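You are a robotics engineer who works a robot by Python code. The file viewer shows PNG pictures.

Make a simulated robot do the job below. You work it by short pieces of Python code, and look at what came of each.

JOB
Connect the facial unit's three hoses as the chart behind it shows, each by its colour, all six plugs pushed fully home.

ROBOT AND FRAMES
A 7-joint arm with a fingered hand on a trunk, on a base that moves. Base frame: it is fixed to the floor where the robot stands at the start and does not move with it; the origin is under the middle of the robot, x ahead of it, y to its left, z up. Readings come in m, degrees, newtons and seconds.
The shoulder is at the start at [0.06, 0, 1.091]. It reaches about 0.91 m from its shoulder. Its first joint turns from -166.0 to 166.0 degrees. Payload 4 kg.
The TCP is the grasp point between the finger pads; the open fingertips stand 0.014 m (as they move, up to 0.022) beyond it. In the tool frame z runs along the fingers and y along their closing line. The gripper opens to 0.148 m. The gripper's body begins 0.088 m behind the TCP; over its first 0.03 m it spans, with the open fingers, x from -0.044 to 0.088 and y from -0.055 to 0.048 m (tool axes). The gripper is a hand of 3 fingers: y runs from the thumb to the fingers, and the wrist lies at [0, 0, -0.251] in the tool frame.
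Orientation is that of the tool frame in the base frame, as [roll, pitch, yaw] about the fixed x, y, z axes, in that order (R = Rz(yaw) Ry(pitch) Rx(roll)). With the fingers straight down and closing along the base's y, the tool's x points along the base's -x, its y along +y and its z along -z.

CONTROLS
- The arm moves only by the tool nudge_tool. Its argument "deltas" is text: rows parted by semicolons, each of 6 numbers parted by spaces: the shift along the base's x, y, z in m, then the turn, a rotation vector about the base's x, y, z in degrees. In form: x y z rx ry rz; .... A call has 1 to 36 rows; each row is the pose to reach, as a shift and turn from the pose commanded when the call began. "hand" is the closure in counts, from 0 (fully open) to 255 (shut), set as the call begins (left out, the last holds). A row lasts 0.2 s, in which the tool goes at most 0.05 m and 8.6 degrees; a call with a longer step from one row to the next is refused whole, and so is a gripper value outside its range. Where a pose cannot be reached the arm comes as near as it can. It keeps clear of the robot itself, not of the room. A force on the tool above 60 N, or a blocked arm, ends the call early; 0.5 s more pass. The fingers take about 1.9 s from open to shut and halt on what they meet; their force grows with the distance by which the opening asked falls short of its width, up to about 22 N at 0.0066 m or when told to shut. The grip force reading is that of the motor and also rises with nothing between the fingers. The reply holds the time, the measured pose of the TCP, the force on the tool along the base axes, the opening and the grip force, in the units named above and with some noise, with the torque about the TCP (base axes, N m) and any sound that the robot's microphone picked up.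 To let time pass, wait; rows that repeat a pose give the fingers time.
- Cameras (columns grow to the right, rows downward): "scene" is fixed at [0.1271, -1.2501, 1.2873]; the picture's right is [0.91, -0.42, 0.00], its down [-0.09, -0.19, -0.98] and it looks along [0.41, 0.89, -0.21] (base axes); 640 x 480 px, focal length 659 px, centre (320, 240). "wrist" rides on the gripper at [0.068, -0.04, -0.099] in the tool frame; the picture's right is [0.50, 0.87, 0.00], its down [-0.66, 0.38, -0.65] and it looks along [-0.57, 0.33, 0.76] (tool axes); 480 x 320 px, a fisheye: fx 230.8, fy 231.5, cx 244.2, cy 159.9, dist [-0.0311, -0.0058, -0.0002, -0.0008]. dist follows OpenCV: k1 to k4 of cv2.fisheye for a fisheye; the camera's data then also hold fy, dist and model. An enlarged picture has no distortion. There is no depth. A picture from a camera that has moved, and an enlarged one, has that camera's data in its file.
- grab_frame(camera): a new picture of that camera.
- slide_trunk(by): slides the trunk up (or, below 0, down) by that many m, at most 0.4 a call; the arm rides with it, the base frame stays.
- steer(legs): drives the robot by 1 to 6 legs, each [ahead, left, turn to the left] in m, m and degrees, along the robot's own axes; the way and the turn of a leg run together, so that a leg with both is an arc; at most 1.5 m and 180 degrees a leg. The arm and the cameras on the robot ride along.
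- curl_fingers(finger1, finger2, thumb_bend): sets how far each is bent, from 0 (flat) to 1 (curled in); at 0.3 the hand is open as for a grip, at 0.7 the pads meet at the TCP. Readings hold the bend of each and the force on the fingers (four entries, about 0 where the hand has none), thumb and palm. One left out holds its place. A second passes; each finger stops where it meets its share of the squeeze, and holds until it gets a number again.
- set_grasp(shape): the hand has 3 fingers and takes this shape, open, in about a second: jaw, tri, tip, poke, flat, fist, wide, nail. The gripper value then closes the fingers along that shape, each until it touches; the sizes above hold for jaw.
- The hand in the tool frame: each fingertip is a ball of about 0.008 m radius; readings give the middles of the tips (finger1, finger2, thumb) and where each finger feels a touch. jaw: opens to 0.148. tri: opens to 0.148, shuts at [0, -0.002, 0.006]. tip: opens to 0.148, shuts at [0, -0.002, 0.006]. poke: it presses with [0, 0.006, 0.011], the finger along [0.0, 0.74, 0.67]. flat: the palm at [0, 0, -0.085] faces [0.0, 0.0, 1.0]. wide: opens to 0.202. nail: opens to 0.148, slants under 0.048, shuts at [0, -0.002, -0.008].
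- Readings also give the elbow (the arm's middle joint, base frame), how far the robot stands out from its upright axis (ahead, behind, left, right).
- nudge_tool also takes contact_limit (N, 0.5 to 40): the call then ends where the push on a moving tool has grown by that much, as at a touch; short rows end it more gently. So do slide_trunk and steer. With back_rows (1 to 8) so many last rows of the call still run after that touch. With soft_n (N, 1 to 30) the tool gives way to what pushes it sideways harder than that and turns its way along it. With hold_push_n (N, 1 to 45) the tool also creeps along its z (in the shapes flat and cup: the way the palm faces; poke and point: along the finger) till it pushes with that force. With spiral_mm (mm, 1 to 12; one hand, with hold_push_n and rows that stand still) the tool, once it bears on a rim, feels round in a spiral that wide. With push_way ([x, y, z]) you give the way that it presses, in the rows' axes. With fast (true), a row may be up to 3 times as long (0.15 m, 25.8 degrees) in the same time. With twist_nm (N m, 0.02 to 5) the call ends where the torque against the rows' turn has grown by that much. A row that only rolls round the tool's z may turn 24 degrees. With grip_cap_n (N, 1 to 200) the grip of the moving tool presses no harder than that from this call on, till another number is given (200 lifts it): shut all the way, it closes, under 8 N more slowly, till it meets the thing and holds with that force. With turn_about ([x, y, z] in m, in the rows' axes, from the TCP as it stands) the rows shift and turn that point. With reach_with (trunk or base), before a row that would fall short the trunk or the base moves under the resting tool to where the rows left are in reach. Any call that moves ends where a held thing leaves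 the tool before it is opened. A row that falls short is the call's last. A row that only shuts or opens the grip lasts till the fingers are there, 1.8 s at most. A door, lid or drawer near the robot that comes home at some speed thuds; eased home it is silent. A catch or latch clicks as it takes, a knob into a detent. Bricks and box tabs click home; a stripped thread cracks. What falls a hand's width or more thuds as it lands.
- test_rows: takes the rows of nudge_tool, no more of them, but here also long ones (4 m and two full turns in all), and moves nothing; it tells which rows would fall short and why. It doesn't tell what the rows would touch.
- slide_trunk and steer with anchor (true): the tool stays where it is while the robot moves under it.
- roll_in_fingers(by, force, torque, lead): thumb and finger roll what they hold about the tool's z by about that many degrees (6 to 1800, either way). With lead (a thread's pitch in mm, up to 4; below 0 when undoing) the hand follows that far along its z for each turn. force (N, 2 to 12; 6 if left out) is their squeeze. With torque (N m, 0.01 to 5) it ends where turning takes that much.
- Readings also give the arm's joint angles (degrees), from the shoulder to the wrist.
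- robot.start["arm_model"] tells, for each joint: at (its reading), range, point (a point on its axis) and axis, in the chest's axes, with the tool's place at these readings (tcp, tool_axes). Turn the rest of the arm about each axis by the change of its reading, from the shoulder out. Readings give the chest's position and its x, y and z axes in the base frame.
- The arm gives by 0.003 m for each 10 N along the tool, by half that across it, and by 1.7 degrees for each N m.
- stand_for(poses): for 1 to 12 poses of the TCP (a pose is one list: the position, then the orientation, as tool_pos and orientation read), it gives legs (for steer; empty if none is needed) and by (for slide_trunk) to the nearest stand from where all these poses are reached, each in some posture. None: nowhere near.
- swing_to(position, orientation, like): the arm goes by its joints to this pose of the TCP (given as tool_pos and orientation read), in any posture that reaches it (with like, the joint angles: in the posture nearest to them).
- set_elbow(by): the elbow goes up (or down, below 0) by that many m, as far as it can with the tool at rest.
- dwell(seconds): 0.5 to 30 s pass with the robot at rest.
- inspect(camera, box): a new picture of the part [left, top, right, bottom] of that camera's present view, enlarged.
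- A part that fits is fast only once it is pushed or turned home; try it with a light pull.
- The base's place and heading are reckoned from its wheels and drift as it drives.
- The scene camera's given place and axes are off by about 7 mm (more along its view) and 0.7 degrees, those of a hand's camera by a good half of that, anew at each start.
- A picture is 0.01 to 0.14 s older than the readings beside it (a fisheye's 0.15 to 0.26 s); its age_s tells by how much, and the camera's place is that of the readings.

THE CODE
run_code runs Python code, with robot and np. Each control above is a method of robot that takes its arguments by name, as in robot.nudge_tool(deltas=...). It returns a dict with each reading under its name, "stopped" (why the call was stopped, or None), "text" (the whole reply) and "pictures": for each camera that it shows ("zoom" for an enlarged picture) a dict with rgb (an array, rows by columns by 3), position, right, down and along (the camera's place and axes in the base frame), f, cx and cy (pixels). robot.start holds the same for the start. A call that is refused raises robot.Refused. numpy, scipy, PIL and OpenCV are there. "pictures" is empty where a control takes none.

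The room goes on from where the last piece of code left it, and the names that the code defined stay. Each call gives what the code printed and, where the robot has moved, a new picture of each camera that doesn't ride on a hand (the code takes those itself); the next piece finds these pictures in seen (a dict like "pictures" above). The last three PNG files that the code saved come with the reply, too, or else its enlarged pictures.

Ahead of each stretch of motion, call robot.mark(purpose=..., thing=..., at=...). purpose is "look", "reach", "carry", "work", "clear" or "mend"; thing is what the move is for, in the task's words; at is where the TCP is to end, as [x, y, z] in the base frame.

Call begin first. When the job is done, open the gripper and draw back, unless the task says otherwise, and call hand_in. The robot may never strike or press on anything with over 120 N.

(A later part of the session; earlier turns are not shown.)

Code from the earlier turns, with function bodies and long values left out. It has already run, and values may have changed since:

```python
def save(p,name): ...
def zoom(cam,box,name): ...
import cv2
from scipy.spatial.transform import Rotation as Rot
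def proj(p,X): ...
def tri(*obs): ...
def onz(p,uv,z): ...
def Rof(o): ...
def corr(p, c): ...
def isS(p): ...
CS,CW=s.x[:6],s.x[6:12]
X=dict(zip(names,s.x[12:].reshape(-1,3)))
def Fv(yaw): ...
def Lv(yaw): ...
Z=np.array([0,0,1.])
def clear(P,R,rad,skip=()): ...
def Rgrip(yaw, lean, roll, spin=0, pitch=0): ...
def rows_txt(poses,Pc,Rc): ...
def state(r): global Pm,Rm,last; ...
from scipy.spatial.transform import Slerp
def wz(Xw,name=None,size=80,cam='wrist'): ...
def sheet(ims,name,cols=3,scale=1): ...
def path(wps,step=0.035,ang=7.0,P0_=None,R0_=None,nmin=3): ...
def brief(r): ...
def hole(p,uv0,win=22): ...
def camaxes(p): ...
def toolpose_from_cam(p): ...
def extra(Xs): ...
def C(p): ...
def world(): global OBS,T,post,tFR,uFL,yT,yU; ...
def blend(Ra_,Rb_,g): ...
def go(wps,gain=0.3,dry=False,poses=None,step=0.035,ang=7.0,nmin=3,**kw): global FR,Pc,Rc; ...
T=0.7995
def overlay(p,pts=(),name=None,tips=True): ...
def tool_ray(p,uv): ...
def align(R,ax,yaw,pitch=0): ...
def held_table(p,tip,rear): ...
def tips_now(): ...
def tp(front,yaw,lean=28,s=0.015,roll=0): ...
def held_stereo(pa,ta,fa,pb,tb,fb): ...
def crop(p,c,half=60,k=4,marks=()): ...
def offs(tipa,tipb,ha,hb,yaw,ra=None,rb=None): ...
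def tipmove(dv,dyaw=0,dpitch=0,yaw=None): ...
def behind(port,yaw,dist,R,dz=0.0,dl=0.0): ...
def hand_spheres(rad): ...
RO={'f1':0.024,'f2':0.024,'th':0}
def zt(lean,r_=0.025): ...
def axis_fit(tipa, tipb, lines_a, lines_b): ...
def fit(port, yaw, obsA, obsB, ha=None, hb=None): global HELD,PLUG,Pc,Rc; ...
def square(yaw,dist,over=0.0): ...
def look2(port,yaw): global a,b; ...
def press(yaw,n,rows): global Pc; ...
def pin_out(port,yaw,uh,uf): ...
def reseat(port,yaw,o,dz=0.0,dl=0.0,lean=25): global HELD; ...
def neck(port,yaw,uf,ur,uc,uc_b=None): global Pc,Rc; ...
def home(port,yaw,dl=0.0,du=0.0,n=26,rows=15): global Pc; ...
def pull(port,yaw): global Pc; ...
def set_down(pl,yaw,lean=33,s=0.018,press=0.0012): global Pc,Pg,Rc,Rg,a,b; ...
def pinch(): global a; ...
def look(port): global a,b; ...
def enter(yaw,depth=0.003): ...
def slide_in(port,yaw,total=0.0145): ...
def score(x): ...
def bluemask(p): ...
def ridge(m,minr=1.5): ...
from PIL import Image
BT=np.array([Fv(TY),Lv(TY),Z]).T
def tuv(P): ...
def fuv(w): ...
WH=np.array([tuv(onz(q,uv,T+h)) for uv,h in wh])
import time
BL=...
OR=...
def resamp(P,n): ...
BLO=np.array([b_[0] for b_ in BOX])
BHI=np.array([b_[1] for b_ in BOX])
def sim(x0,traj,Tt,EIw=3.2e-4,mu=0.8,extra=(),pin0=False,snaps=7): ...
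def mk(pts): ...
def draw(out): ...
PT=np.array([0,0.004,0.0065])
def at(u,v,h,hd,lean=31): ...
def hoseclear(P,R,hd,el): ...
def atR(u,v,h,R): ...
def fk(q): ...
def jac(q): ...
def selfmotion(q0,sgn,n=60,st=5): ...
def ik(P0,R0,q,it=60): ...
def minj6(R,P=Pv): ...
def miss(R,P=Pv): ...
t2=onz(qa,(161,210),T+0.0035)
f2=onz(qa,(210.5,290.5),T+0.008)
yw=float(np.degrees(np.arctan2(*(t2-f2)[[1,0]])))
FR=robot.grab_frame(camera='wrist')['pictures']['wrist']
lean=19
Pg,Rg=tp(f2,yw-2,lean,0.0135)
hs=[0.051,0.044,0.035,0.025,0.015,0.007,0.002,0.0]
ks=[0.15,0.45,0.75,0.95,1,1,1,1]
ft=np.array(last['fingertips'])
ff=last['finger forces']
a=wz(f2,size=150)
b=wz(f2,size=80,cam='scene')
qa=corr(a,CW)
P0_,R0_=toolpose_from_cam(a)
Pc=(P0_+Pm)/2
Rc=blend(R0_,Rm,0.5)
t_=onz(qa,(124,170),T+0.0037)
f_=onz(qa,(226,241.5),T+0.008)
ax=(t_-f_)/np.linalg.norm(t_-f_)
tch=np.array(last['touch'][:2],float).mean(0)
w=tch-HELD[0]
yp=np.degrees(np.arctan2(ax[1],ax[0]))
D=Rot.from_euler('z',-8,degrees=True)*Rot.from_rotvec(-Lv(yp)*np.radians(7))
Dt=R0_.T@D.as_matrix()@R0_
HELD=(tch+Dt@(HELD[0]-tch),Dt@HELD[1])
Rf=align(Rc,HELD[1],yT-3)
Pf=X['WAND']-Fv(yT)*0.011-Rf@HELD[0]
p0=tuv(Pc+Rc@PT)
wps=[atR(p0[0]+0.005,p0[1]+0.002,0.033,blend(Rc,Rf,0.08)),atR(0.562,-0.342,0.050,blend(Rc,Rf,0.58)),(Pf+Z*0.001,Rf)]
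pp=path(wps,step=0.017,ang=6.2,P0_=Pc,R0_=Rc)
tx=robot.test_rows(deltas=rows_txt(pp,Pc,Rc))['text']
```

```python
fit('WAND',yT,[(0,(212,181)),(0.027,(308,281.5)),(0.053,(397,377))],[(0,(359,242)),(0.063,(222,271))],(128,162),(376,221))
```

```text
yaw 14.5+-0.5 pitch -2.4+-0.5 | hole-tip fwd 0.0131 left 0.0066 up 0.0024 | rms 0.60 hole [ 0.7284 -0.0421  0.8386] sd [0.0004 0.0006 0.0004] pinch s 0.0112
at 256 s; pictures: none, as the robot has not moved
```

```python
H,tip,ax=PLUG; R=align(Rc,HELD[1],16.5,pitch=-0.5); P=H-Fv(yT)*0.0035+Lv(yT)*0.0008-R@HELD[0]; print((P-Pc)@np.array([Fv(yT),Lv(yT),Z]).T)
r=go([(P,R)],step=0.008,ang=3,gain=0.2)
look('WAND')
```

```text
[0.0089 0.0061 0.0011]
rows/clear (4, 3, ('teal', (0.0035, 'pin')))
{'t': 257.6, 'stopped': None, 'tool_pos': [0.6847, -0.0517, 0.8493], 'orientation': [-157.5, -0.1, -63.5], 'contact_force': [0.7, 0.0, -0.3], 'torque': [-0.02, 0.01, -0.03], 'bend': [0.65, 0.67, 0.89], 'finger forces': [5.4, 5.3, 0.0, 0.0, 0.1, 0.1], 'fingertips': [[0.0135, 0.0069, 0.0089], [-0.0132, 0.0028, 0.0079], [-0.0001, 0.0187, -0.0177]], 'joint angles': [14.7, 37.1, 28.5, 121.7, 108.5, -9.4, 48.2]}
['touch: [[0.0065, 0.0062, 0.01], [-0.0081, 0.0034, 0.0091], -]', "joints allow a turn about the tool's z of: [170.0, -230.0]"]
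act-target [-0.0008  0.0005 -0.001 ] [-0.1783  0.544  -0.282 ]
pred a [[188.0, 196.0], [285.0, 297.0], [375.0, 390.0]] hole [162. 169.] b [[355.0, 231.0], [299.0, 246.0], [222.0, 266.0]] hole [370. 227.]
at 260 s; pictures: scene, c.png
```

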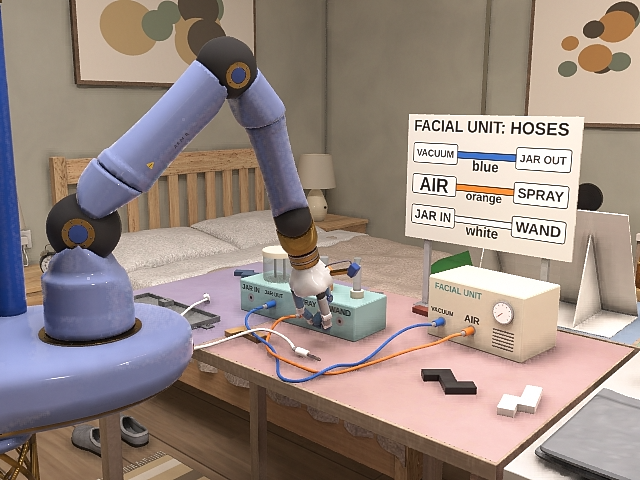

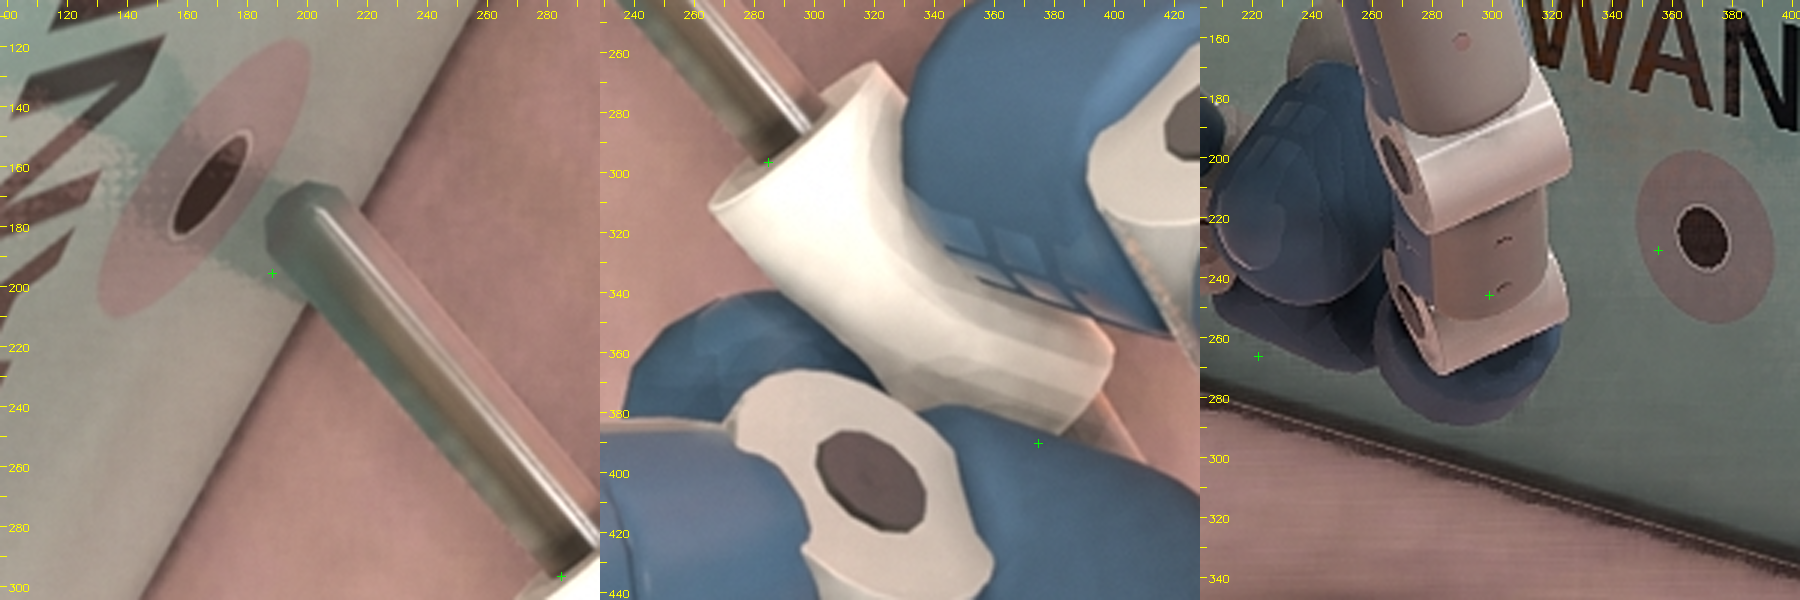

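```python
HELD=None
r=robot.dwell(seconds=0.5) if False else None
b=zoom('scene',[250,315,350,390],'b.png'); bw=zoom('scene',[160,260,360,410],'d.png'); b1=zoom('scene',[175,280,235,325],'e.png')
FR=robot.grab_frame(camera='wrist')['pictures']['wrist']
Image.fromarray(FR['rgb']).resize((1200,800),Image.LANCZOS).save('w.png'); sheet([b,b1],'c.png',2)
import shutil,importlib.util; print(importlib.util.find_spec('numba'))
```

```text
None
at 260 s; pictures: e.png, w.png, c.png
```

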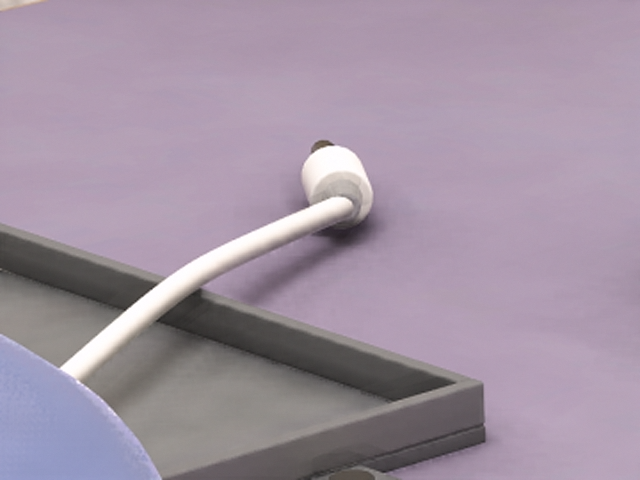

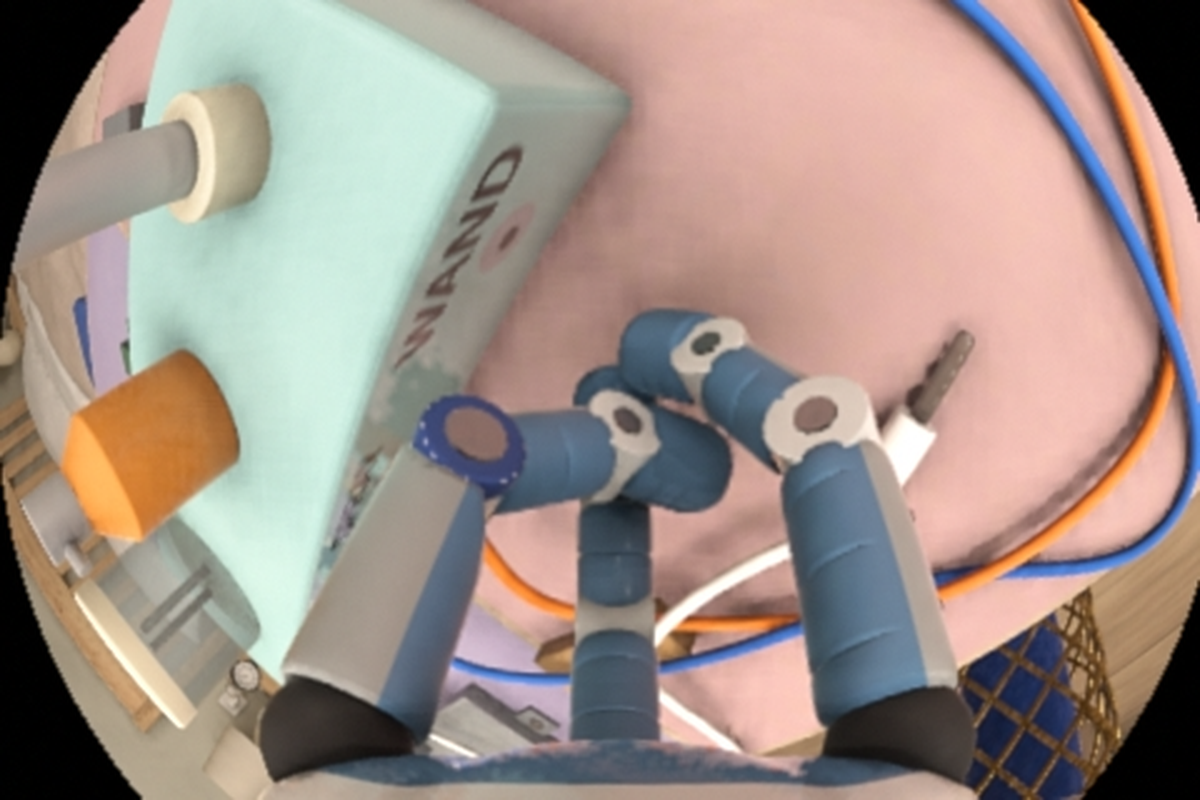

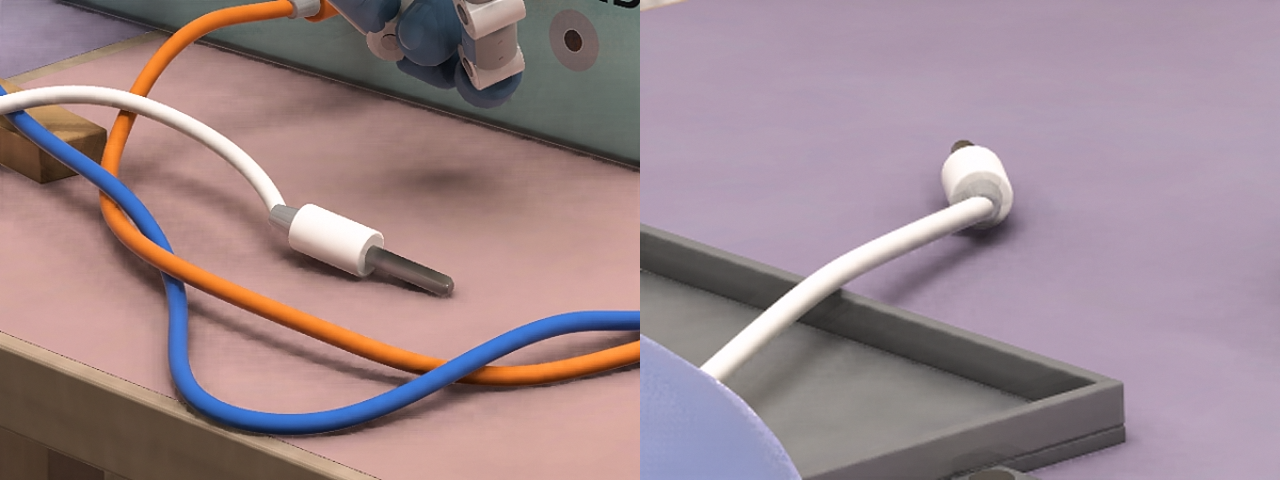

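```python
from scipy.spatial import cKDTree
def logm3(R):
    v=0.5*np.stack([R[:,2,1]-R[:,1,2],R[:,0,2]-R[:,2,0],R[:,1,0]-R[:,0,1]],1); c=np.clip((np.trace(R,axis1=1,axis2=2)-1)/2,-1,1); s=np.linalg.norm(v,axis=1); return v*(np.arctan2(s,c)/np.maximum(s,1e-12))[:,None]
def expm3(w):
    th=np.linalg.norm(w,axis=1)[:,None,None]+1e-12; K=np.zeros((len(w),3,3)); K[:,0,1]=-w[:,2];K[:,0,2]=w[:,1];K[:,1,0]=w[:,2];K[:,1,2]=-w[:,0];K[:,2,0]=-w[:,1];K[:,2,1]=w[:,0]; K/=th
    return np.eye(3)+np.sin(th)*K+(1-np.cos(th))*K@K
def cr(a,b): return np.stack([a[:,1]*b[:,2]-a[:,2]*b[:,1],a[:,2]*b[:,0]-a[:,0]*b[:,2],a[:,0]*b[:,1]-a[:,1]*b[:,0]],1)
SPT=np.vstack([resamp(BL,110),resamp(OR,90),[tuv(X['JAROUT'])-[s,0,0] for s in np.arange(0,0.04,0.004)],[tuv(X['SPRAY'])-[s,0,0] for s in np.arange(0,0.04,0.004)]]); TR=cKDTree(SPT)
class Rod:
    def __init__(s,EIw=5e-4,gj=0.8,mu=0.8,mp=0.2,straight=False):
        W2d=WH.copy(); W2d[:,2]=0; h=resamp(W2d,27); d=Fv(86.5)
        x=np.vstack([h[0]+d*0.063,h[0]+d*0.036,h,h[-1]+d*0.036,h[-1]+d*0.063]); t=np.diff(x,axis=0); s.l=np.linalg.norm(t,axis=1); t/=s.l[:,None]
        s.Q=np.stack([t,np.cross(Z,t),np.tile(Z,(len(t),1))],2); s.k0=logm3(s.Q[:-1].transpose(0,2,1)@s.Q[1:])
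        if straight: s.k0[2:-2]=0
        s.D=(s.l[1:]+s.l[:-1])/2; s.D[[1,-2]]=s.l[3]; s.B=np.tile(np.array([gj,1,1])*EIw*9.81,(len(s.D),1))/s.D[:,None]; s.B[[0,-1]]=8.0
        x[2:-2,2]=np.maximum(resamp(WH,27)[:,2],0.003)+0.002; x[[0,1,-2,-1],2]=0.009; s.x=x; s.v=np.zeros_like(x); s.w=np.zeros_like(t); s.mu=mu
        s.m=np.full(len(x),0.025); s.m[[1,-2]]=mp*0.55; s.m[[2,-3]]+=mp*0.25; s.m[[0,-1]]=mp*0.2; s.J=s.l*2.5e-4; n=len(x)
        Wm=np.zeros((3*(n-1)+1,n))
        for i in range(n-1):
            for k in range(3): Wm[3*i+k,i]=1-k/3; Wm[3*i+k,i+1]=k/3
        Wm[-1,-1]=1; s.Wm=Wm; s.r=np.full(len(Wm),0.003); s.r[[3,4,5,-4,-5,-6]]=0.008; s.fix={}; s.load={}
    def run(s,Tt,drive=None):
        dt=4e-4; N=int(Tt/dt); x,v,Q,w,l,Wm=s.x,s.v,s.Q,s.w,s.l,s.Wm; n=len(x); m=s.m[:,None]; acc={1:[],2:[]}
        for it in range(N):
            p=Wm@x
            if it%20==0:
                dd,jj=TR.query(p); near=np.where(dd<0.014)[0]; jn=jj[near]
                pr=np.array([ij for ij in cKDTree(p).query_pairs(0.013) if abs(ij[0]-ij[1])>6]).reshape(-1,2).astype(int)
                dn=np.linalg.norm(p[:,None]-np.clip(p[:,None],BLO,BHI),axis=2); bi,bj=np.where(dn<0.016)
                if drive: s.fix.update(drive(min(1,(it+20)/N)))
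            t=np.diff(x,axis=0)/l[:,None]; tl=np.einsum('nji,nj->ni',Q,t); sg=tl.copy(); sg[:,0]-=1; nl=500*sg; nf=np.einsum('nij,nj->ni',Q,nl)+0.15*np.diff(v,axis=0)/l[:,None]*0.2
            F=np.zeros_like(x); F[:,2]=-9.81*s.m; F[:-1]+=nf; F[1:]-=nf
            Rr=Q[:-1].transpose(0,2,1)@Q[1:]; k=logm3(Rr); mo=s.B*(k-s.k0); hk=0.5*cr(k,mo); Tq=cr(tl,nl)*l[:,None]; Tq[:-1]+=mo+hk; Tq[1:]-=mo-hk
            Fp=np.zeros_like(p); dv=p[bi]-np.clip(p[bi],BLO[bj],BHI[bj]); dn=np.sqrt((dv*dv).sum(1))[:,None]; np.add.at(Fp,bi,np.maximum(s.r[bi,None]-dn,0)*dv/np.maximum(dn,1e-6)*4000)
            if len(near):
                dv=p[near]-SPT[jn]; dn=np.linalg.norm(dv,axis=1,keepdims=True); Fp[near]+=np.maximum(s.r[near,None]+0.0035-dn,0)*dv/dn*3000
            if len(pr):
                dv=p[pr[:,0]]-p[pr[:,1]]; dn=np.linalg.norm(dv,axis=1,keepdims=True); ff=np.maximum(0.008-dn,0)*dv/dn*1500; np.add.at(Fp,pr[:,0],ff); np.add.at(Fp,pr[:,1],-ff)
            Fc=Wm.T@Fp; v+=dt*((F+Fc)/m-5*v); w+=dt*(Tq/s.J[:,None]-25*w)
            Nn=np.sqrt((Fc*Fc).sum(1))[:,None]; nn=Fc/np.maximum(Nn,1e-9); vn=(v*nn).sum(1,keepdims=True)*nn; vt=v-vn; sp=np.sqrt((vt*vt).sum(1))[:,None]
            v=vt*np.maximum(0,1-s.mu*Nn*dt/m/np.maximum(sp,1e-9))+vn*np.where(Nn>0,0.92,1)
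            for e,g in s.fix.items():
                if g is None: continue
                P,R=g; ie,ic,ifr=(1,2,1) if e==1 else (n-3,n-3,n-2); Qt=R if e==2 else R@np.diag([-1,-1,1.])
                for nd,tg in ((ic,P-R[:,0]*0.021),(ifr,P+R[:,0]*0.015)): v[nd]=(tg-x[nd])/0.012
                w[ie]=logm3((Q[ie].T@Qt)[None])[0]/0.012
                if it>N-500:
                    Fs=F[ic]+F[ifr]; M=Q[ie]@Tq[ie]+np.cross(x[ic]-P,F[ic])+np.cross(x[ifr]-P,F[ifr]); acc[e].append(np.r_[R.T@Fs,R.T@M]/9.81)
            x+=dt*v; Q=Q@expm3(w*dt)
        s.x,s.v,s.Q,s.w=x,v,Q,w; s.load={e:np.mean(a_,0) for e,a_ in acc.items() if a_}
    def pose(s,e):
        n=len(s.x); Qe=s.Q[1]@np.diag([-1,-1,1.]) if e==1 else s.Q[n-3]; c=s.x[2] if e==1 else s.x[n-3]; return c+Qe[:,0]*0.021,Qe
    def go(s,e,wps,Tt,settle=0.4):
        P0,R0=s.pose(e); Ps=np.array([P0]+[w[:3] for w in wps]); Rs=[R0]+[Rot.from_euler('xyz',[w[5] if len(w)>5 else 0,-(w[4] if len(w)>4 else 0),w[3]],degrees=True).as_matrix() for w in wps]
        c=np.r_[0,np.cumsum([np.linalg.norm(Ps[i+1]-Ps[i])+0.1*Rot.from_matrix(Rs[i+1]@Rs[i].T).magnitude()+1e-4 for i in range(len(wps))])]; c/=c[-1]; sl=Slerp(c,Rot.from_matrix(np.array(Rs)))
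        s.run(Tt,lambda t:{e:(np.array([np.interp(t,c,Ps[:,k]) for k in range(3)]),sl(t).as_matrix())}); s.run(settle)
    def ang(s,e): P,R=s.pose(e); a_=Rot.from_matrix(R).as_euler('xyz',degrees=True); return P.round(3),'yaw %.0f pitch %.0f roll %.0f'%(a_[2],-a_[1],a_[0])
OBSV=[(np.array([(215,137),(160,143),(120,165),(105,195),(125,222),(180,236),(250,241),(320,255),(355,275),(300,299),(240,284),(190,258),(160,222),(135,185)])/4+[150,255]),
(np.array([(375,190),(320,163),(260,146),(220,152),(203,180),(220,215),(270,241),(330,268),(358,286),(300,301),(240,290),(190,258),(160,222),(134,172)])/4+[150,255]),
(np.array([(292,115),(292,200),(288,235),(230,254),(180,240),(125,205),(95,165),(83,130)])/3.556+[160,260]),
(np.array([(435,237),(380,222),(330,228),(270,248),(200,263),(107,267),(75,178),(100,140),(122,115)])/3.2+[160,260]),
np.array([(305,325),(275,324),(235,338),(195,348)],float),
(np.array([(420,275),(405,245),(380,222),(340,209),(290,217),(230,240),(170,262),(110,270),(65,172),(100,143),(143,120)])/3.2+[160,260])]
base=seen['scene']; qS=C(base)
def shot(x,obs=None):
    im=cv2.resize(np.array(base['rgb'],np.uint8)[255:395,140:360],None,fx=2,fy=2); im=(im*0.5).astype(np.uint8); f=lambda uv:tuple(((np.array(uv)-[140,255])*2).astype(int))
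    uv=[f(proj(qS,fuv(p))) for p in x]
    for i in range(len(uv)-1): cv2.line(im,uv[i],uv[i+1],(255,255,255) if 1<i<len(uv)-3 else (255,0,0),2)
    if obs is not None:
        for o in obs: cv2.circle(im,f(o),3,(0,255,0),-1)
    return im
def carry(rod):
    ims=[]; rod.run(0.5)
    for k,(w,Tt) in enumerate([([(0.645,0.19,0.028,80),(0.645,0.125,0.052,42),(0.58,0.035,0.060,8)],1.8),([(0.565,-0.06,0.068,0),(0.564,-0.173,0.062,-25)],1.6),([(0.553,-0.195,0.062,-45),(0.537,-0.268,0.054,-58)],1.0),([(0.52,-0.325,0.05,-58),(0.518,-0.389,0.043,-56)],1.2),([(0.555,-0.37,0.042,-42),(0.585,-0.343,0.04,-17),(0.602,-0.328,0.039,-5)],1.2)]):
        rod.go(2,w,Tt,0.3); ims.append(shot(rod.x,OBSV[k])); print('  ',k,rod.load[2].round(4),rod.ang(1))
    rod.fix[2]=None; rod.run(1.0); ims.append(shot(rod.x,OBSV[5])); print('  fallen',rod.ang(2)); return ims
t0=time.time(); rodA=Rod(1e-3); imA=carry(rodA); print(time.time()-t0); sheet(imA,'c.png',3)
```

```text
0 [ 0.9316  0.0142  0.8584  0.0126  0.0142 -0.0205] (array([0.597, 0.201, 0.008]), 'yaw 84 pitch -0 roll 15')
   1 [-0.0815  0.1173 -0.0697  0.0178 -0.0003 -0.0085] (array([0.597, 0.201, 0.008]), 'yaw 84 pitch -0 roll 13')
   2 [ 0.2514 -0.0101 -0.1625  0.0107  0.0012 -0.0237] (array([0.597, 0.201, 0.008]), 'yaw 84 pitch -0 roll 9')
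   3 [ 0.0958  0.0585 -0.2513  0.0068 -0.0031 -0.0157] (array([0.597, 0.201, 0.008]), 'yaw 85 pitch -1 roll -3')
   4 [-0.7237 -1.0766 -0.1188  0.0114 -0.0052 -0.0485] (array([0.597, 0.201, 0.008]), 'yaw 85 pitch -0 roll 4')
  fallen (array([ 0.609, -0.35 ,  0.009]), 'yaw -114 pitch -5 roll 130')
21.790486097335815
at 260 s; pictures: c.png
```

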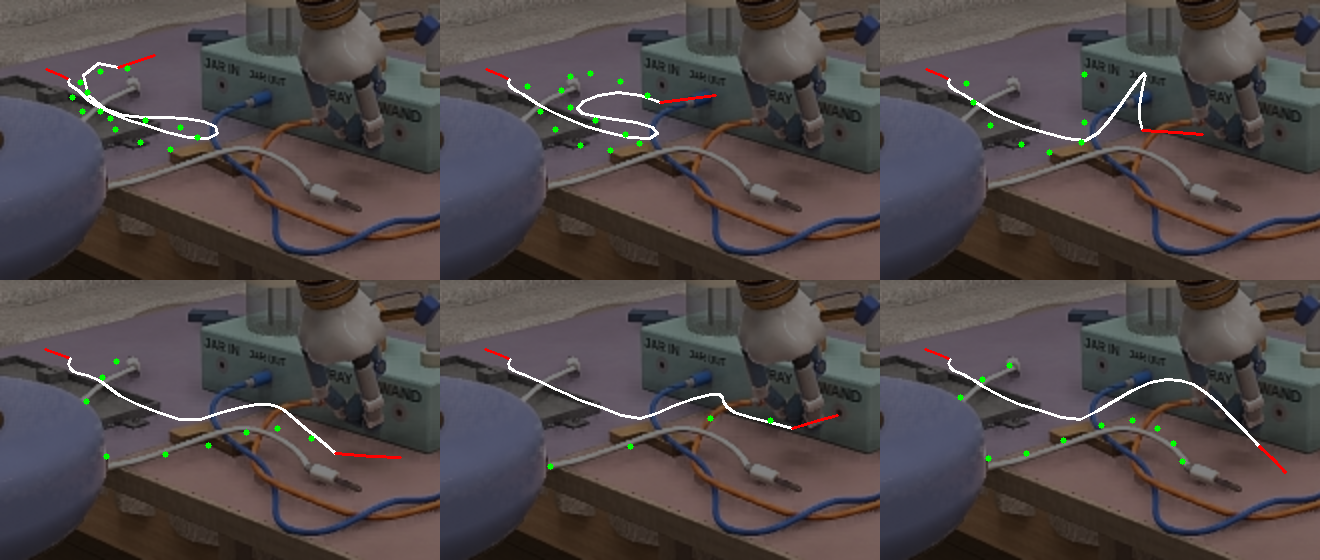

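```python
rods={}; ims=[]
for key,kw in {'B':dict(EIw=3e-3,mu=0.4,mp=0.3),'C':dict(EIw=3e-3,mu=0.4,mp=0.3,straight=True)}.items():
    print(key); rods[key]=Rod(**kw); ims+=carry(rods[key])
sheet(ims,'c.png',3)
```

```text
B
   0 [ 0.4727  0.5986 -0.2449  0.0036 -0.0041 -0.0103] (array([0.593, 0.163, 0.008]), 'yaw 83 pitch -1 roll 19')
   1 [-0.1984 -0.0934 -0.5511  0.0003 -0.0185  0.0085] (array([0.582, 0.071, 0.009]), 'yaw 31 pitch -6 roll 31')
   2 [-0.2377 -0.0923 -0.5417  0.001  -0.0165  0.0165] (array([0.582, 0.071, 0.011]), 'yaw 30 pitch -10 roll 14')
   3 [-0.2776  0.0237 -0.5132  0.0014 -0.013   0.0039] (array([0.577, 0.072, 0.012]), 'yaw 45 pitch -12 roll 6')
   4 [-1.3224 -0.1655 -0.4981 -0.0009 -0.0118 -0.0377] (array([0.576, 0.07 , 0.011]), 'yaw 51 pitch -12 roll 6')
  fallen (array([ 0.585, -0.322,  0.008]), 'yaw -31 pitch -4 roll 34')
C
   0 [ 1.557   0.3245  0.1574 -0.025  -0.0259  0.0672] (array([0.597, 0.197, 0.008]), 'yaw 94 pitch 1 roll 22')
   1 [ 0.0469 -0.2474 -0.5324 -0.012  -0.0206  0.0314] (array([0.655, 0.123, 0.008]), 'yaw 54 pitch 0 roll 16')
   2 [ 0.0698 -0.2451 -0.5092 -0.0101 -0.0172  0.0382] (array([0.656, 0.123, 0.008]), 'yaw 52 pitch -0 roll 16')
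   3 [-0.0087 -0.098  -0.5154 -0.0084 -0.0131  0.017 ] (array([0.656, 0.125, 0.008]), 'yaw 45 pitch -1 roll 13')
   4 [-0.9395 -0.519  -0.3835 -0.0044 -0.0049 -0.0157] (array([0.656, 0.125, 0.008]), 'yaw 45 pitch -1 roll 11')
  fallen (array([ 0.59 , -0.337,  0.01 ]), 'yaw -5 pitch -9 roll 1')
at 260 s; pictures: c.png
```

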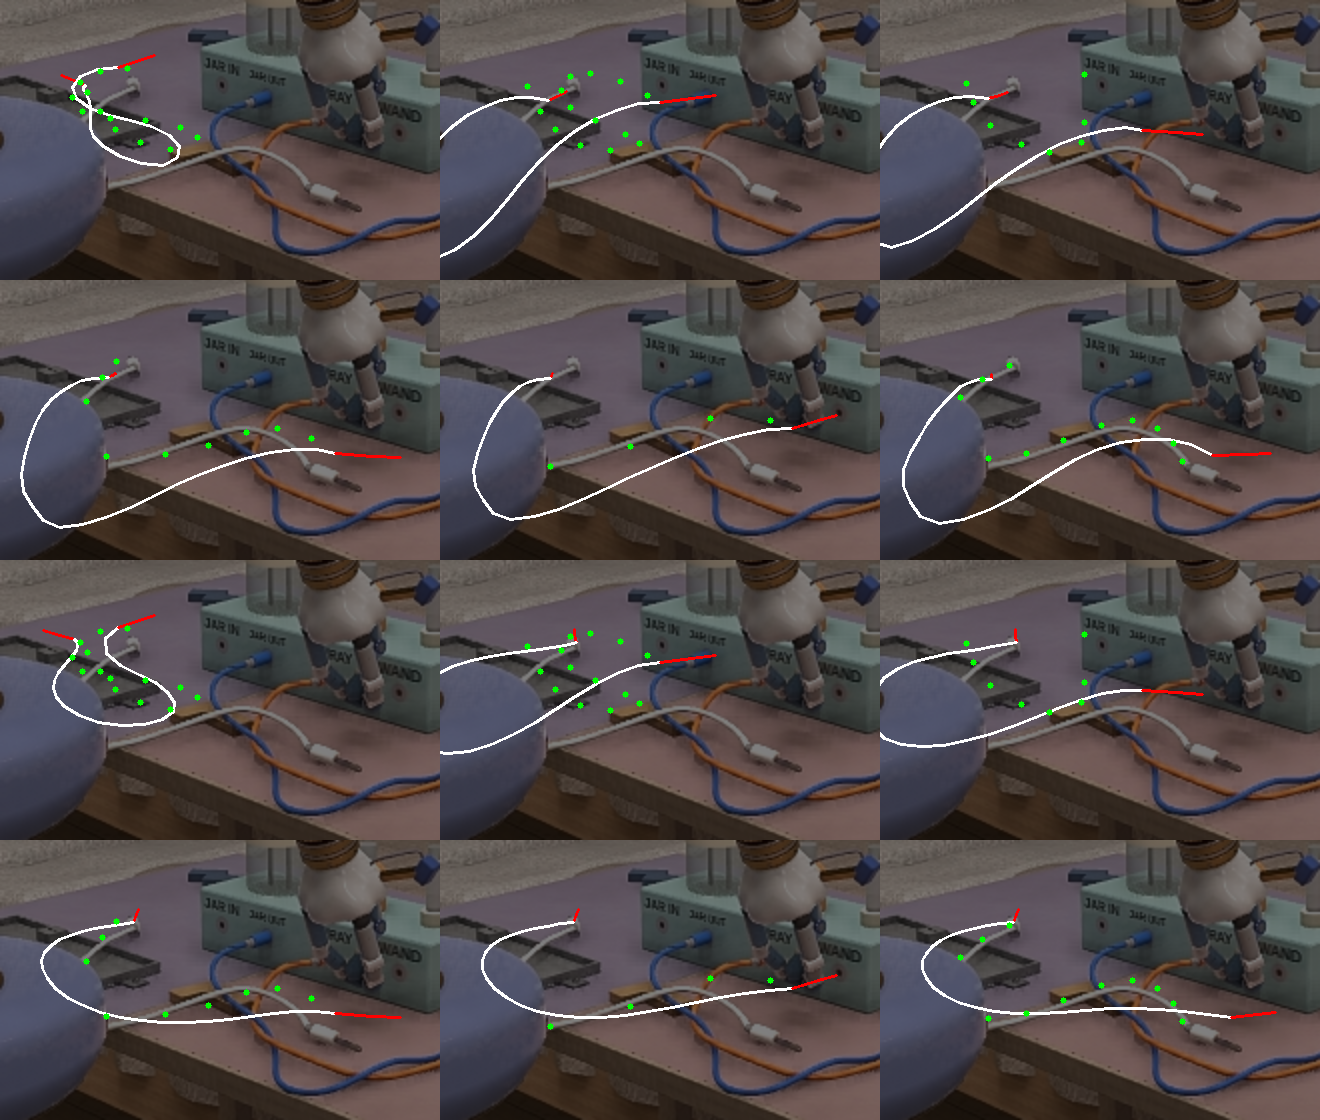

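```python
import copy
q1_=C(b1); w1r=onz(q1_,(338,195),T+0.012); w1t=onz(q1_,(322,151),T+0.0035); print(tuv(w1r),tuv(w1t),np.degrees(np.arctan2(*(w1t-w1r)[[1,0]])),np.linalg.norm(w1t-w1r))
qb=C(b); t,f,r_=[onz(qb,u,T+h) for u,h in zip([(445,286),(373,255),(300,227)],(0.0035,0.008,0.012))]; d=t-r_; print(tuv(f),np.degrees(np.arctan2(d[1],d[0])),np.linalg.norm(t-f))
def present(kw):
    rod=Rod(**kw); rod.x=rods['B'].x.copy(); rod.Q=rods['B'].Q.copy()
    u1=tuv(w1r); P1,R1=rod.pose(1); rod.fix[1]=(P1,R1); P2,R2=rod.pose(2); rod.fix[2]=(P2,R2)
    rod.go(1,[(u1[0]+0.006,u1[1]+0.01,0.011,58,-8,5)],0.6,0.05); rod.go(2,[(0.522,-0.338,0.011,-72,-9,40)],0.8,0.3); rod.fix={}; rod.run(0.7); return rod
ims=[]; PR={}
for key,kw in {'a':dict(EIw=3e-3,mu=0.6,mp=0.3),'b':dict(EIw=1.8e-3,mu=0.6,mp=0.3),'c':dict(EIw=6e-3,mu=0.8,mp=0.5)}.items():
    rod=PR[key]=present(kw); print(key,rod.ang(1),rod.ang(2),'apex',rod.x[np.argmin(rod.x[:,0])].round(3)); ims.append(shot(rod.x,OBSV[5]))
sheet(ims,'c.png',3)
```

```text
[0.6211 0.084  0.012 ] [0.6597 0.1393 0.0035] 78.50333799915197 0.06796608950485725
[ 0.5233 -0.3572  0.008 ] -54.859514775456645 0.02642995583100804
a (array([0.627, 0.093, 0.008]), 'yaw 59 pitch -0 roll 23') (array([ 0.523, -0.34 ,  0.008]), 'yaw -66 pitch -4 roll 33') apex [ 0.348 -0.105 -0.022]
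b (array([0.626, 0.093, 0.008]), 'yaw 58 pitch -0 roll 24') (array([ 0.522, -0.34 ,  0.008]), 'yaw -68 pitch -4 roll 31') apex [ 0.35  -0.107 -0.03 ]
c (array([0.627, 0.093, 0.008]), 'yaw 58 pitch -1 roll 22') (array([ 0.523, -0.339,  0.008]), 'yaw -67 pitch -5 roll 32') apex [ 0.345 -0.103 -0.014]
at 260 s; pictures: c.png
```

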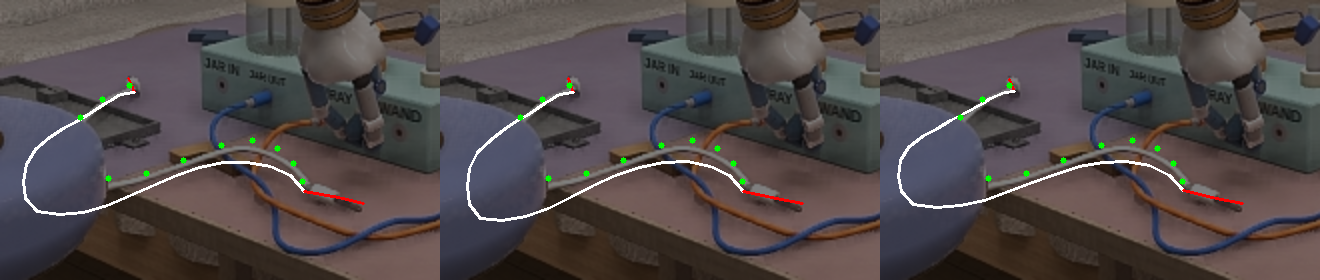

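```python
toW=lambda ro,pi=0:[(0.527,-0.338,0.033,-62,-9,ro),(0.562,-0.342,0.05,-28,-4,ro),(0.606,-0.327,0.039,-6,pi,ro)]
ims=[]
np.set_printoptions(suppress=True,precision=4)
for key in ('a','c'):
    rod=copy.deepcopy(PR[key]); ro=33; rod.go(2,toW(ro),1.3,0.4); print(key,'W2 first',rod.load[2].round(3),rod.ang(1)); ims.append(shot(rod.x))
    rod=copy.deepcopy(PR[key]); rod.go(1,[(0.62,0.08,0.035,52,0,22),(0.585,0.0,0.045,22,0,22),(0.596,-0.058,0.039,2,0,22)],1.5,0.4); print(key,'W1 first',rod.load[1].round(3),rod.ang(2),rod.x[np.argmin(rod.x[:,0])].round(3)); ims.append(shot(rod.x))
    rod.go(1,[(0.629,-0.058,0.039,2,0,22)],0.4,0.2); print('   W2 then',rod.ang(2)); r2=Rot.from_matrix(rod.pose(2)[1]).as_euler('xyz',degrees=True); P2=rod.pose(2)[0]
    rod.go(2,[(P2[0],P2[1],0.035,r2[2],-5,r2[0]),(0.606,-0.327,0.039,-6,0,r2[0])],1.3,0.4); print(key,'W2 second',rod.load[2].round(3)); ims.append(shot(rod.x))
sheet(ims,'c.png',3)
```

```text
a W2 first [-0.096 -0.081 -0.528 -0.006 -0.024 -0.016] (array([0.627, 0.093, 0.008]), 'yaw 58 pitch -1 roll 18')
a W1 first [ 0.292 -0.192 -0.335 -0.005 -0.008  0.005] (array([ 0.523, -0.34 ,  0.009]), 'yaw -65 pitch -5 roll 29') [ 0.329 -0.109 -0.053]
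   W2 then (array([ 0.523, -0.34 ,  0.009]), 'yaw -65 pitch -6 roll 27')
a W2 second [-0.314 -0.005 -0.563 -0.006 -0.02  -0.012]
c W2 first [-0.275  0.005 -0.942 -0.01  -0.047 -0.034] (array([0.626, 0.093, 0.008]), 'yaw 56 pitch -3 roll 16')
c W1 first [ 0.256 -0.302 -0.553 -0.008 -0.012  0.015] (array([ 0.523, -0.339,  0.009]), 'yaw -67 pitch -5 roll 29') [ 0.32  -0.112 -0.039]
   W2 then (array([ 0.522, -0.34 ,  0.009]), 'yaw -63 pitch -6 roll 29')
c W2 second [-0.073 -0.073 -0.746 -0.006 -0.035 -0.026]
at 260 s; pictures: c.png
```

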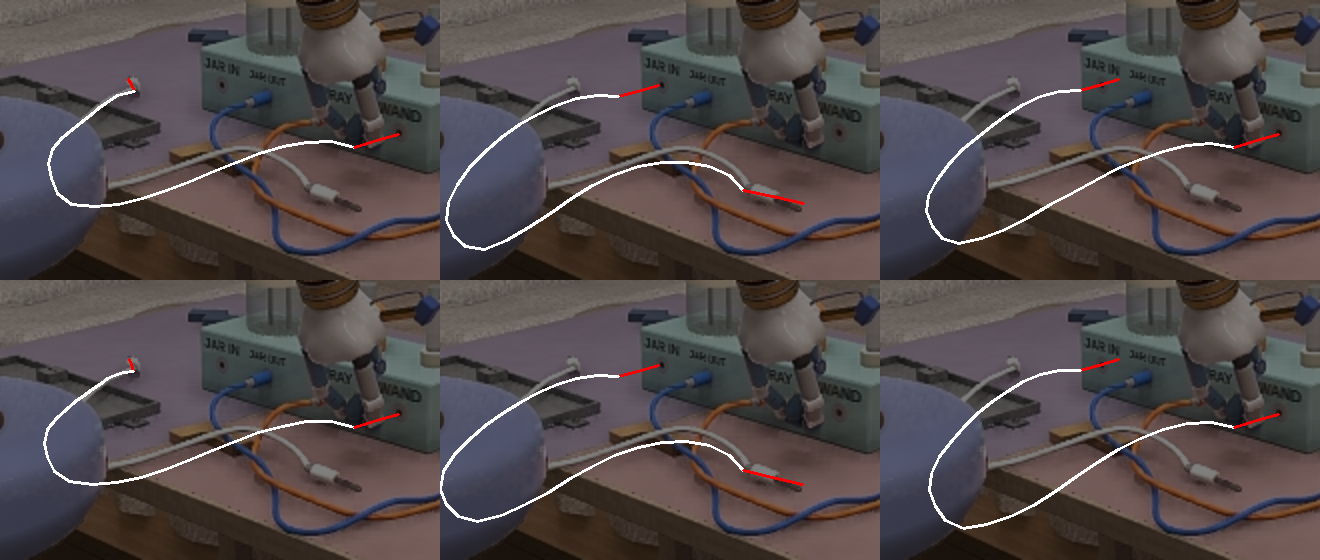

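```python
def horiz(rod,e):
    P,R=rod.pose(e); a_=Rot.from_matrix(R).as_euler('xyz'); Rx=Rot.from_euler('x',a_[0]).as_matrix(); return np.r_[Rx@rod.load[e][:3],Rx@rod.load[e][3:]]
for key in ('a',):
    rod0=copy.deepcopy(PR[key]); rod0.go(2,toW(33),1.3,0.3); print(key,33,horiz(rod0,2).round(3))
    for seq in ((10,-15,-40),(55,80)):
        rod=copy.deepcopy(rod0)
        for ro in seq: rod.go(2,[(0.606,-0.327,0.039,-6,0,ro)],0.4,0.4); print('roll',ro,horiz(rod,2).round(3))
    rod=copy.deepcopy(rod0)
    for pi in (10,20,30): rod.go(2,[(0.606,-0.327,0.039,-6,pi,33)],0.3,0.4); print('pitch',pi,horiz(rod,2).round(3))
    rod=copy.deepcopy(rod0)
    for w in [(0.59,-0.327,0.039,-6,0,33),(0.59,-0.327,0.039,-20,0,33),(0.59,-0.327,0.02,-6,0,33),(0.59,-0.327,0.06,-6,0,33)]: rod.go(2,[w],0.3,0.4); print(w,horiz(rod,2).round(3))
```

```text
a 33 [-0.098  0.223 -0.486 -0.006 -0.011 -0.026]
roll 10 [ 0.098  0.112 -0.422 -0.001 -0.007 -0.024]
roll -15 [-0.007  0.171 -0.315  0.006 -0.001 -0.025]
roll -40 [-0.153  0.327 -0.267  0.012  0.005 -0.031]
roll 55 [-0.314  0.35  -0.554 -0.01  -0.016 -0.03 ]
roll 80 [-0.456  0.439 -0.6   -0.014 -0.02  -0.036]
pitch 10 [ 0.079  0.087 -0.396 -0.004  0.    -0.024]
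pitch 20 [ 0.047  0.084 -0.28  -0.003  0.013 -0.024]
pitch 30 [-0.575  0.131 -0.08  -0.001  0.028 -0.029]
(0.59, -0.327, 0.039, -6, 0, 33) [ 0.15   0.09  -0.409 -0.003 -0.006 -0.026]
(0.59, -0.327, 0.039, -20, 0, 33) [ 0.073  0.064 -0.428 -0.003 -0.008 -0.014]
(0.59, -0.327, 0.02, -6, 0, 33) [ 0.054  0.154 -0.394 -0.004 -0.002 -0.027]
(0.59, -0.327, 0.06, -6, 0, 33) [-0.047  0.19  -0.528 -0.005 -0.017 -0.025]
at 260 s; pictures: none, as the robot has not moved
```

```python
yw=80; lean=19; fr=w1r+Fv(yw)*0.026; fr[2]=T+0.008
Pg,Rg=tp(fr,yw,lean,0.0145); Pg[2]=zt(lean,0.022)
FR=robot.grab_frame(camera='wrist')['pictures']['wrist']; Pc,Rc=toolpose_from_cam(FR)
wps=[(fuv((0.575,-0.30,0.085)),Rgrip(30,21,0,90)),(fuv((0.555,-0.10,0.10)),Rgrip(48,20,0,90)),(fuv((0.59,0.04,0.085)),Rgrip(72,19,0,90)),(Pg+Z*0.045,Rg)]
pp=path(wps,step=0.04,ang=7.5,P0_=Pc,R0_=Rc)
print([ (list(clear(P,R,RO).items())[0]) for P,R in pp], clear(Pg,Rg,RO))
print(robot.test_rows(deltas=rows_txt(pp+[(Pg+Z*0.02,Rg),(Pg,Rg)],Pc,Rc))['text'])
```

```text
[('teal', (0.0456, 'th_1')), ('teal', (0.0719, 'th_1')), ('teal', (0.0867, 'th_1')), ('teal', (0.0931, 'f1_tip')), ('teal', (0.094, 'f1_tip')), ('teal', (0.0904, 'f1_tip')), ('teal', (0.0838, 'f1_tip')), ('teal', (0.0744, 'f1_tip')), ('jar', (0.0621, 'cam')), ('teal', (0.0487, 'f1_2')), ('teal', (0.0338, 'f1_2')), ('teal', (0.0328, 'f1_1')), ('teal', (0.041, 'f1_1')), ('teal', (0.0488, 'f1_1'))] {'teal': (0.0455, 'f1_0'), 'jar': (0.0919, 'cam'), 'spray': (0.2293, 'wrist')}
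every row is in reach
fingertips at the last pose, as now bent (base frame): [[0.545, 0.339, 0.811], [0.533, 0.342, 0.813], [0.535, 0.319, 0.831]]
at 260 s; pictures: scene
```

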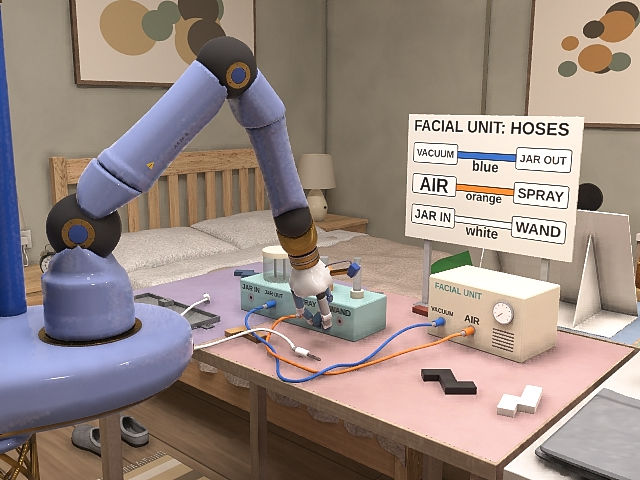

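```python
robot.mark(purpose='reach',thing='other white hose plug',at=list(Pg))
r=robot.curl_fingers(finger1=0.622,finger2=0.622); state(r)
r=go(None,poses=pp)
a=wz(fr,size=150); b=wz(fr,size=70,cam='scene')
sheet([crop(a,proj(corr(a,CW),fr),120,3),crop(b,proj(C(b),fr),120,3)],'c.png',2)
Image.fromarray(FR['rgb']).resize((1200,800),Image.LANCZOS).save('w.png')
```

```text
rows/clear (14, 11, ('teal', (0.0335, 'f1_1')))
{'t': 264.6, 'stopped': None, 'tool_pos': [0.5407, 0.3419, 0.8638], 'orientation': [-161.0, -0.2, -9.9], 'contact_force': [0.2, -0.1, -0.6], 'torque': [0.02, -0.02, 0.03], 'bend': [0.62, 0.62, 0.88], 'finger forces': [0.1, 0.0, 0.1, 0.1, 0.0, 0.1], 'fingertips': [[0.0203, 0.0106, 0.0061], [-0.0191, 0.0115, 0.0057], [-0.0002, 0.0189, -0.0189]], 'joint angles': [-19.0, 61.3, 55.7, 89.8, 118.4, -41.8, 13.5]}
["joints allow a turn about the tool's z of: [180.0, -190.0]"]
act-target [0.0021 0.0011 0.0003] [ 0.0087 -0.2185  0.1377]
Traceback (most recent call last):
  File "code200", line 4, in <module>
    a=wz(fr,size=150); b=wz(fr,size=70,cam='scene')
  File "code15", line 6, in wz
    uv=proj(C(base),Xw); H,W=base['rgb'].shape[:2]
            ~^^^^^^
  File "code20", line 32, in C
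    def C(p): return corr(p,CS if isS(p) else CW+PE.get(key(p),0))
                                                        ~~~^^^
TypeError: 'str' object is not callable
at 265 s; pictures: scene
```

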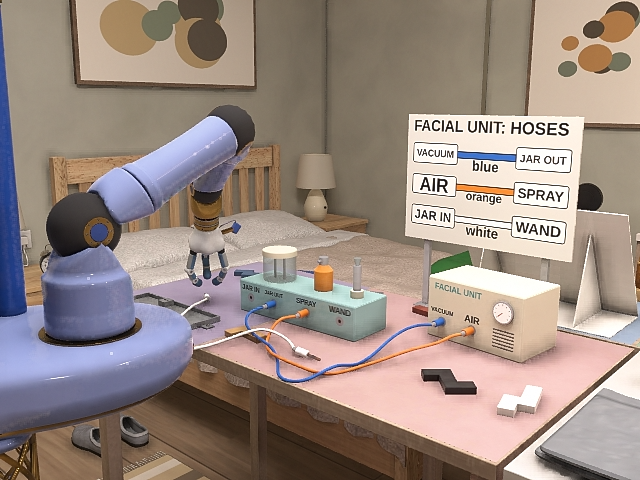

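```python
def C(p): return corr(p,CS if isS(p) else CW)
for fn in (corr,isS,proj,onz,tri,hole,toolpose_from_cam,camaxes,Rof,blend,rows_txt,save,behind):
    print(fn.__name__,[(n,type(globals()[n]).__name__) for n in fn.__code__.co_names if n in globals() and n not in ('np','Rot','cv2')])
a=wz(fr,size=150); b=wz(fr,size=70,cam='scene')
sheet([crop(a,proj(corr(a,CW),fr),120,3),crop(b,proj(C(b),fr),120,3)],'c.png',2)
Image.fromarray(FR['rgb']).resize((1200,800),Image.LANCZOS).save('w.png')
```

```text
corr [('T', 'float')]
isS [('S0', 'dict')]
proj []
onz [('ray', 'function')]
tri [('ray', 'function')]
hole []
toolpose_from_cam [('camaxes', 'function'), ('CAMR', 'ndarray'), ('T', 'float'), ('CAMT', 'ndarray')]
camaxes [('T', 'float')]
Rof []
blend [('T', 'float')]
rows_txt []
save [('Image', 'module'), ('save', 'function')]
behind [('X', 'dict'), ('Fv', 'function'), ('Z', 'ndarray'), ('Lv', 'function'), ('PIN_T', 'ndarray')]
at 265 s; pictures: c.png, w.png
```

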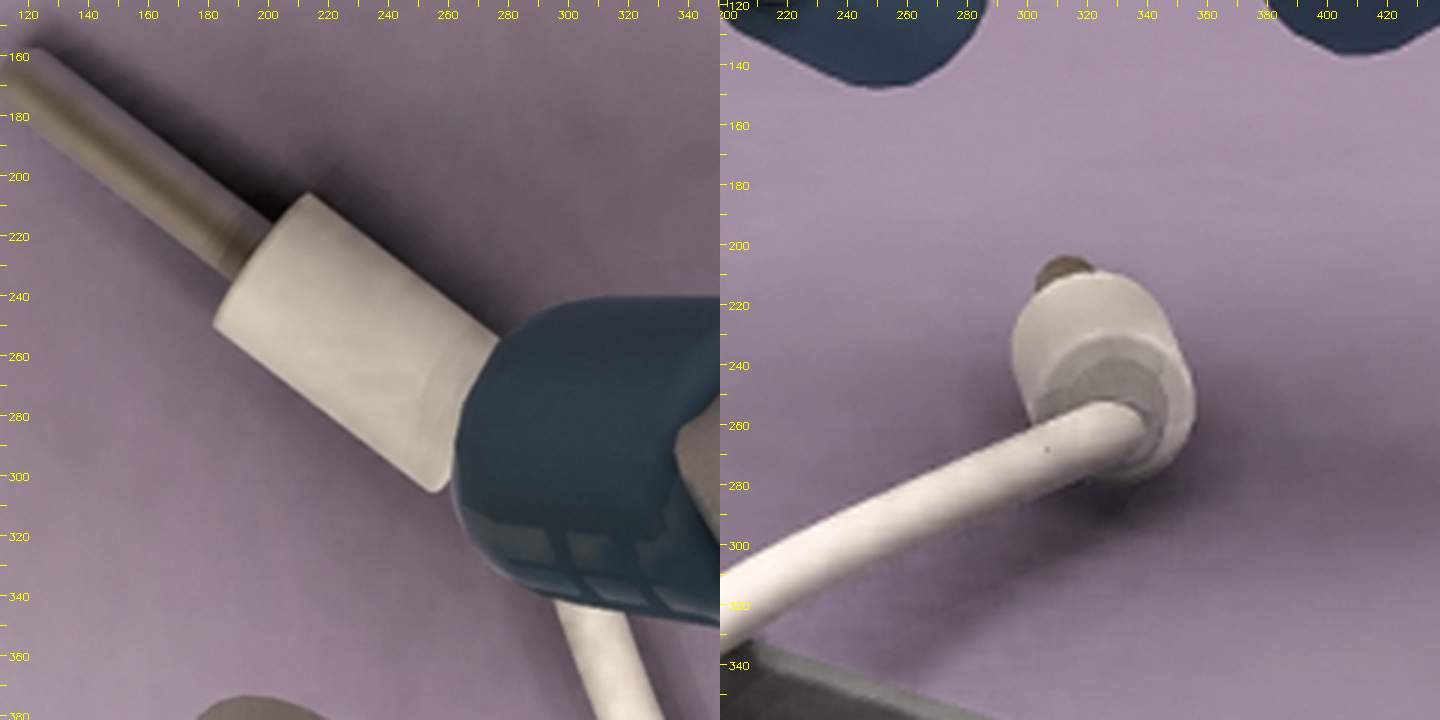

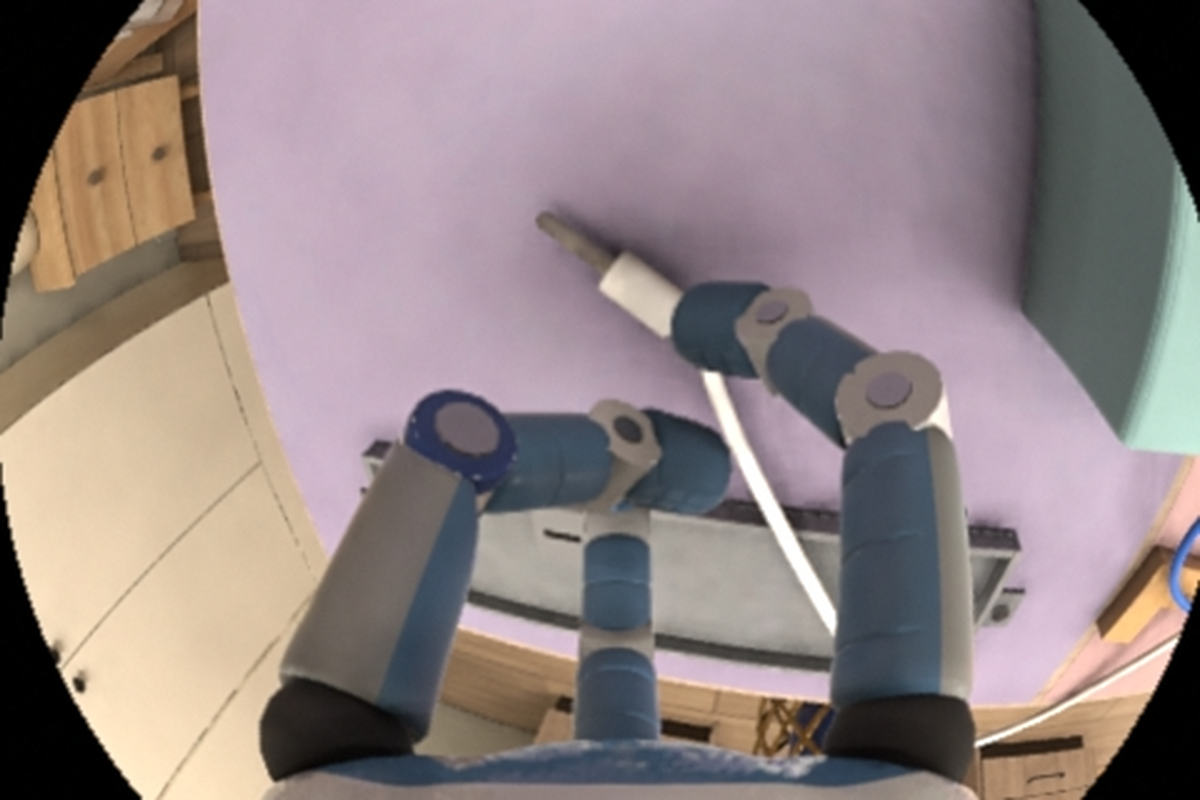

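```python
qa=corr(a,CW); qb=C(b)
pts=[tri((qa,ua),(qb,ub)) for ua,ub in [((120,169),(313,215)),((197.5,228),(322,234)),((272,284),(329,255))]]
for p_,e in pts: print(p_,e)
d=pts[0][0]-pts[2][0]; print(np.linalg.norm(d),np.degrees(np.arctan2(d[1],d[0])),np.degrees(np.arcsin(d[2]/np.linalg.norm(d))))
f2=onz(qa,(197.5,228),T+0.008); print(f2)
```

```text
[0.5497 0.3891 0.8031] [0.0003, 0.0003]
[0.5452 0.3621 0.8053] [0.0003, 0.0003]
[0.5406 0.3365 0.8067] [0.0001, 0.0001]
0.053435442836594946 80.1571373337179 -3.7916284864853345
[0.5459 0.3619 0.8075]
at 265 s; pictures: none, as the robot has not moved
```

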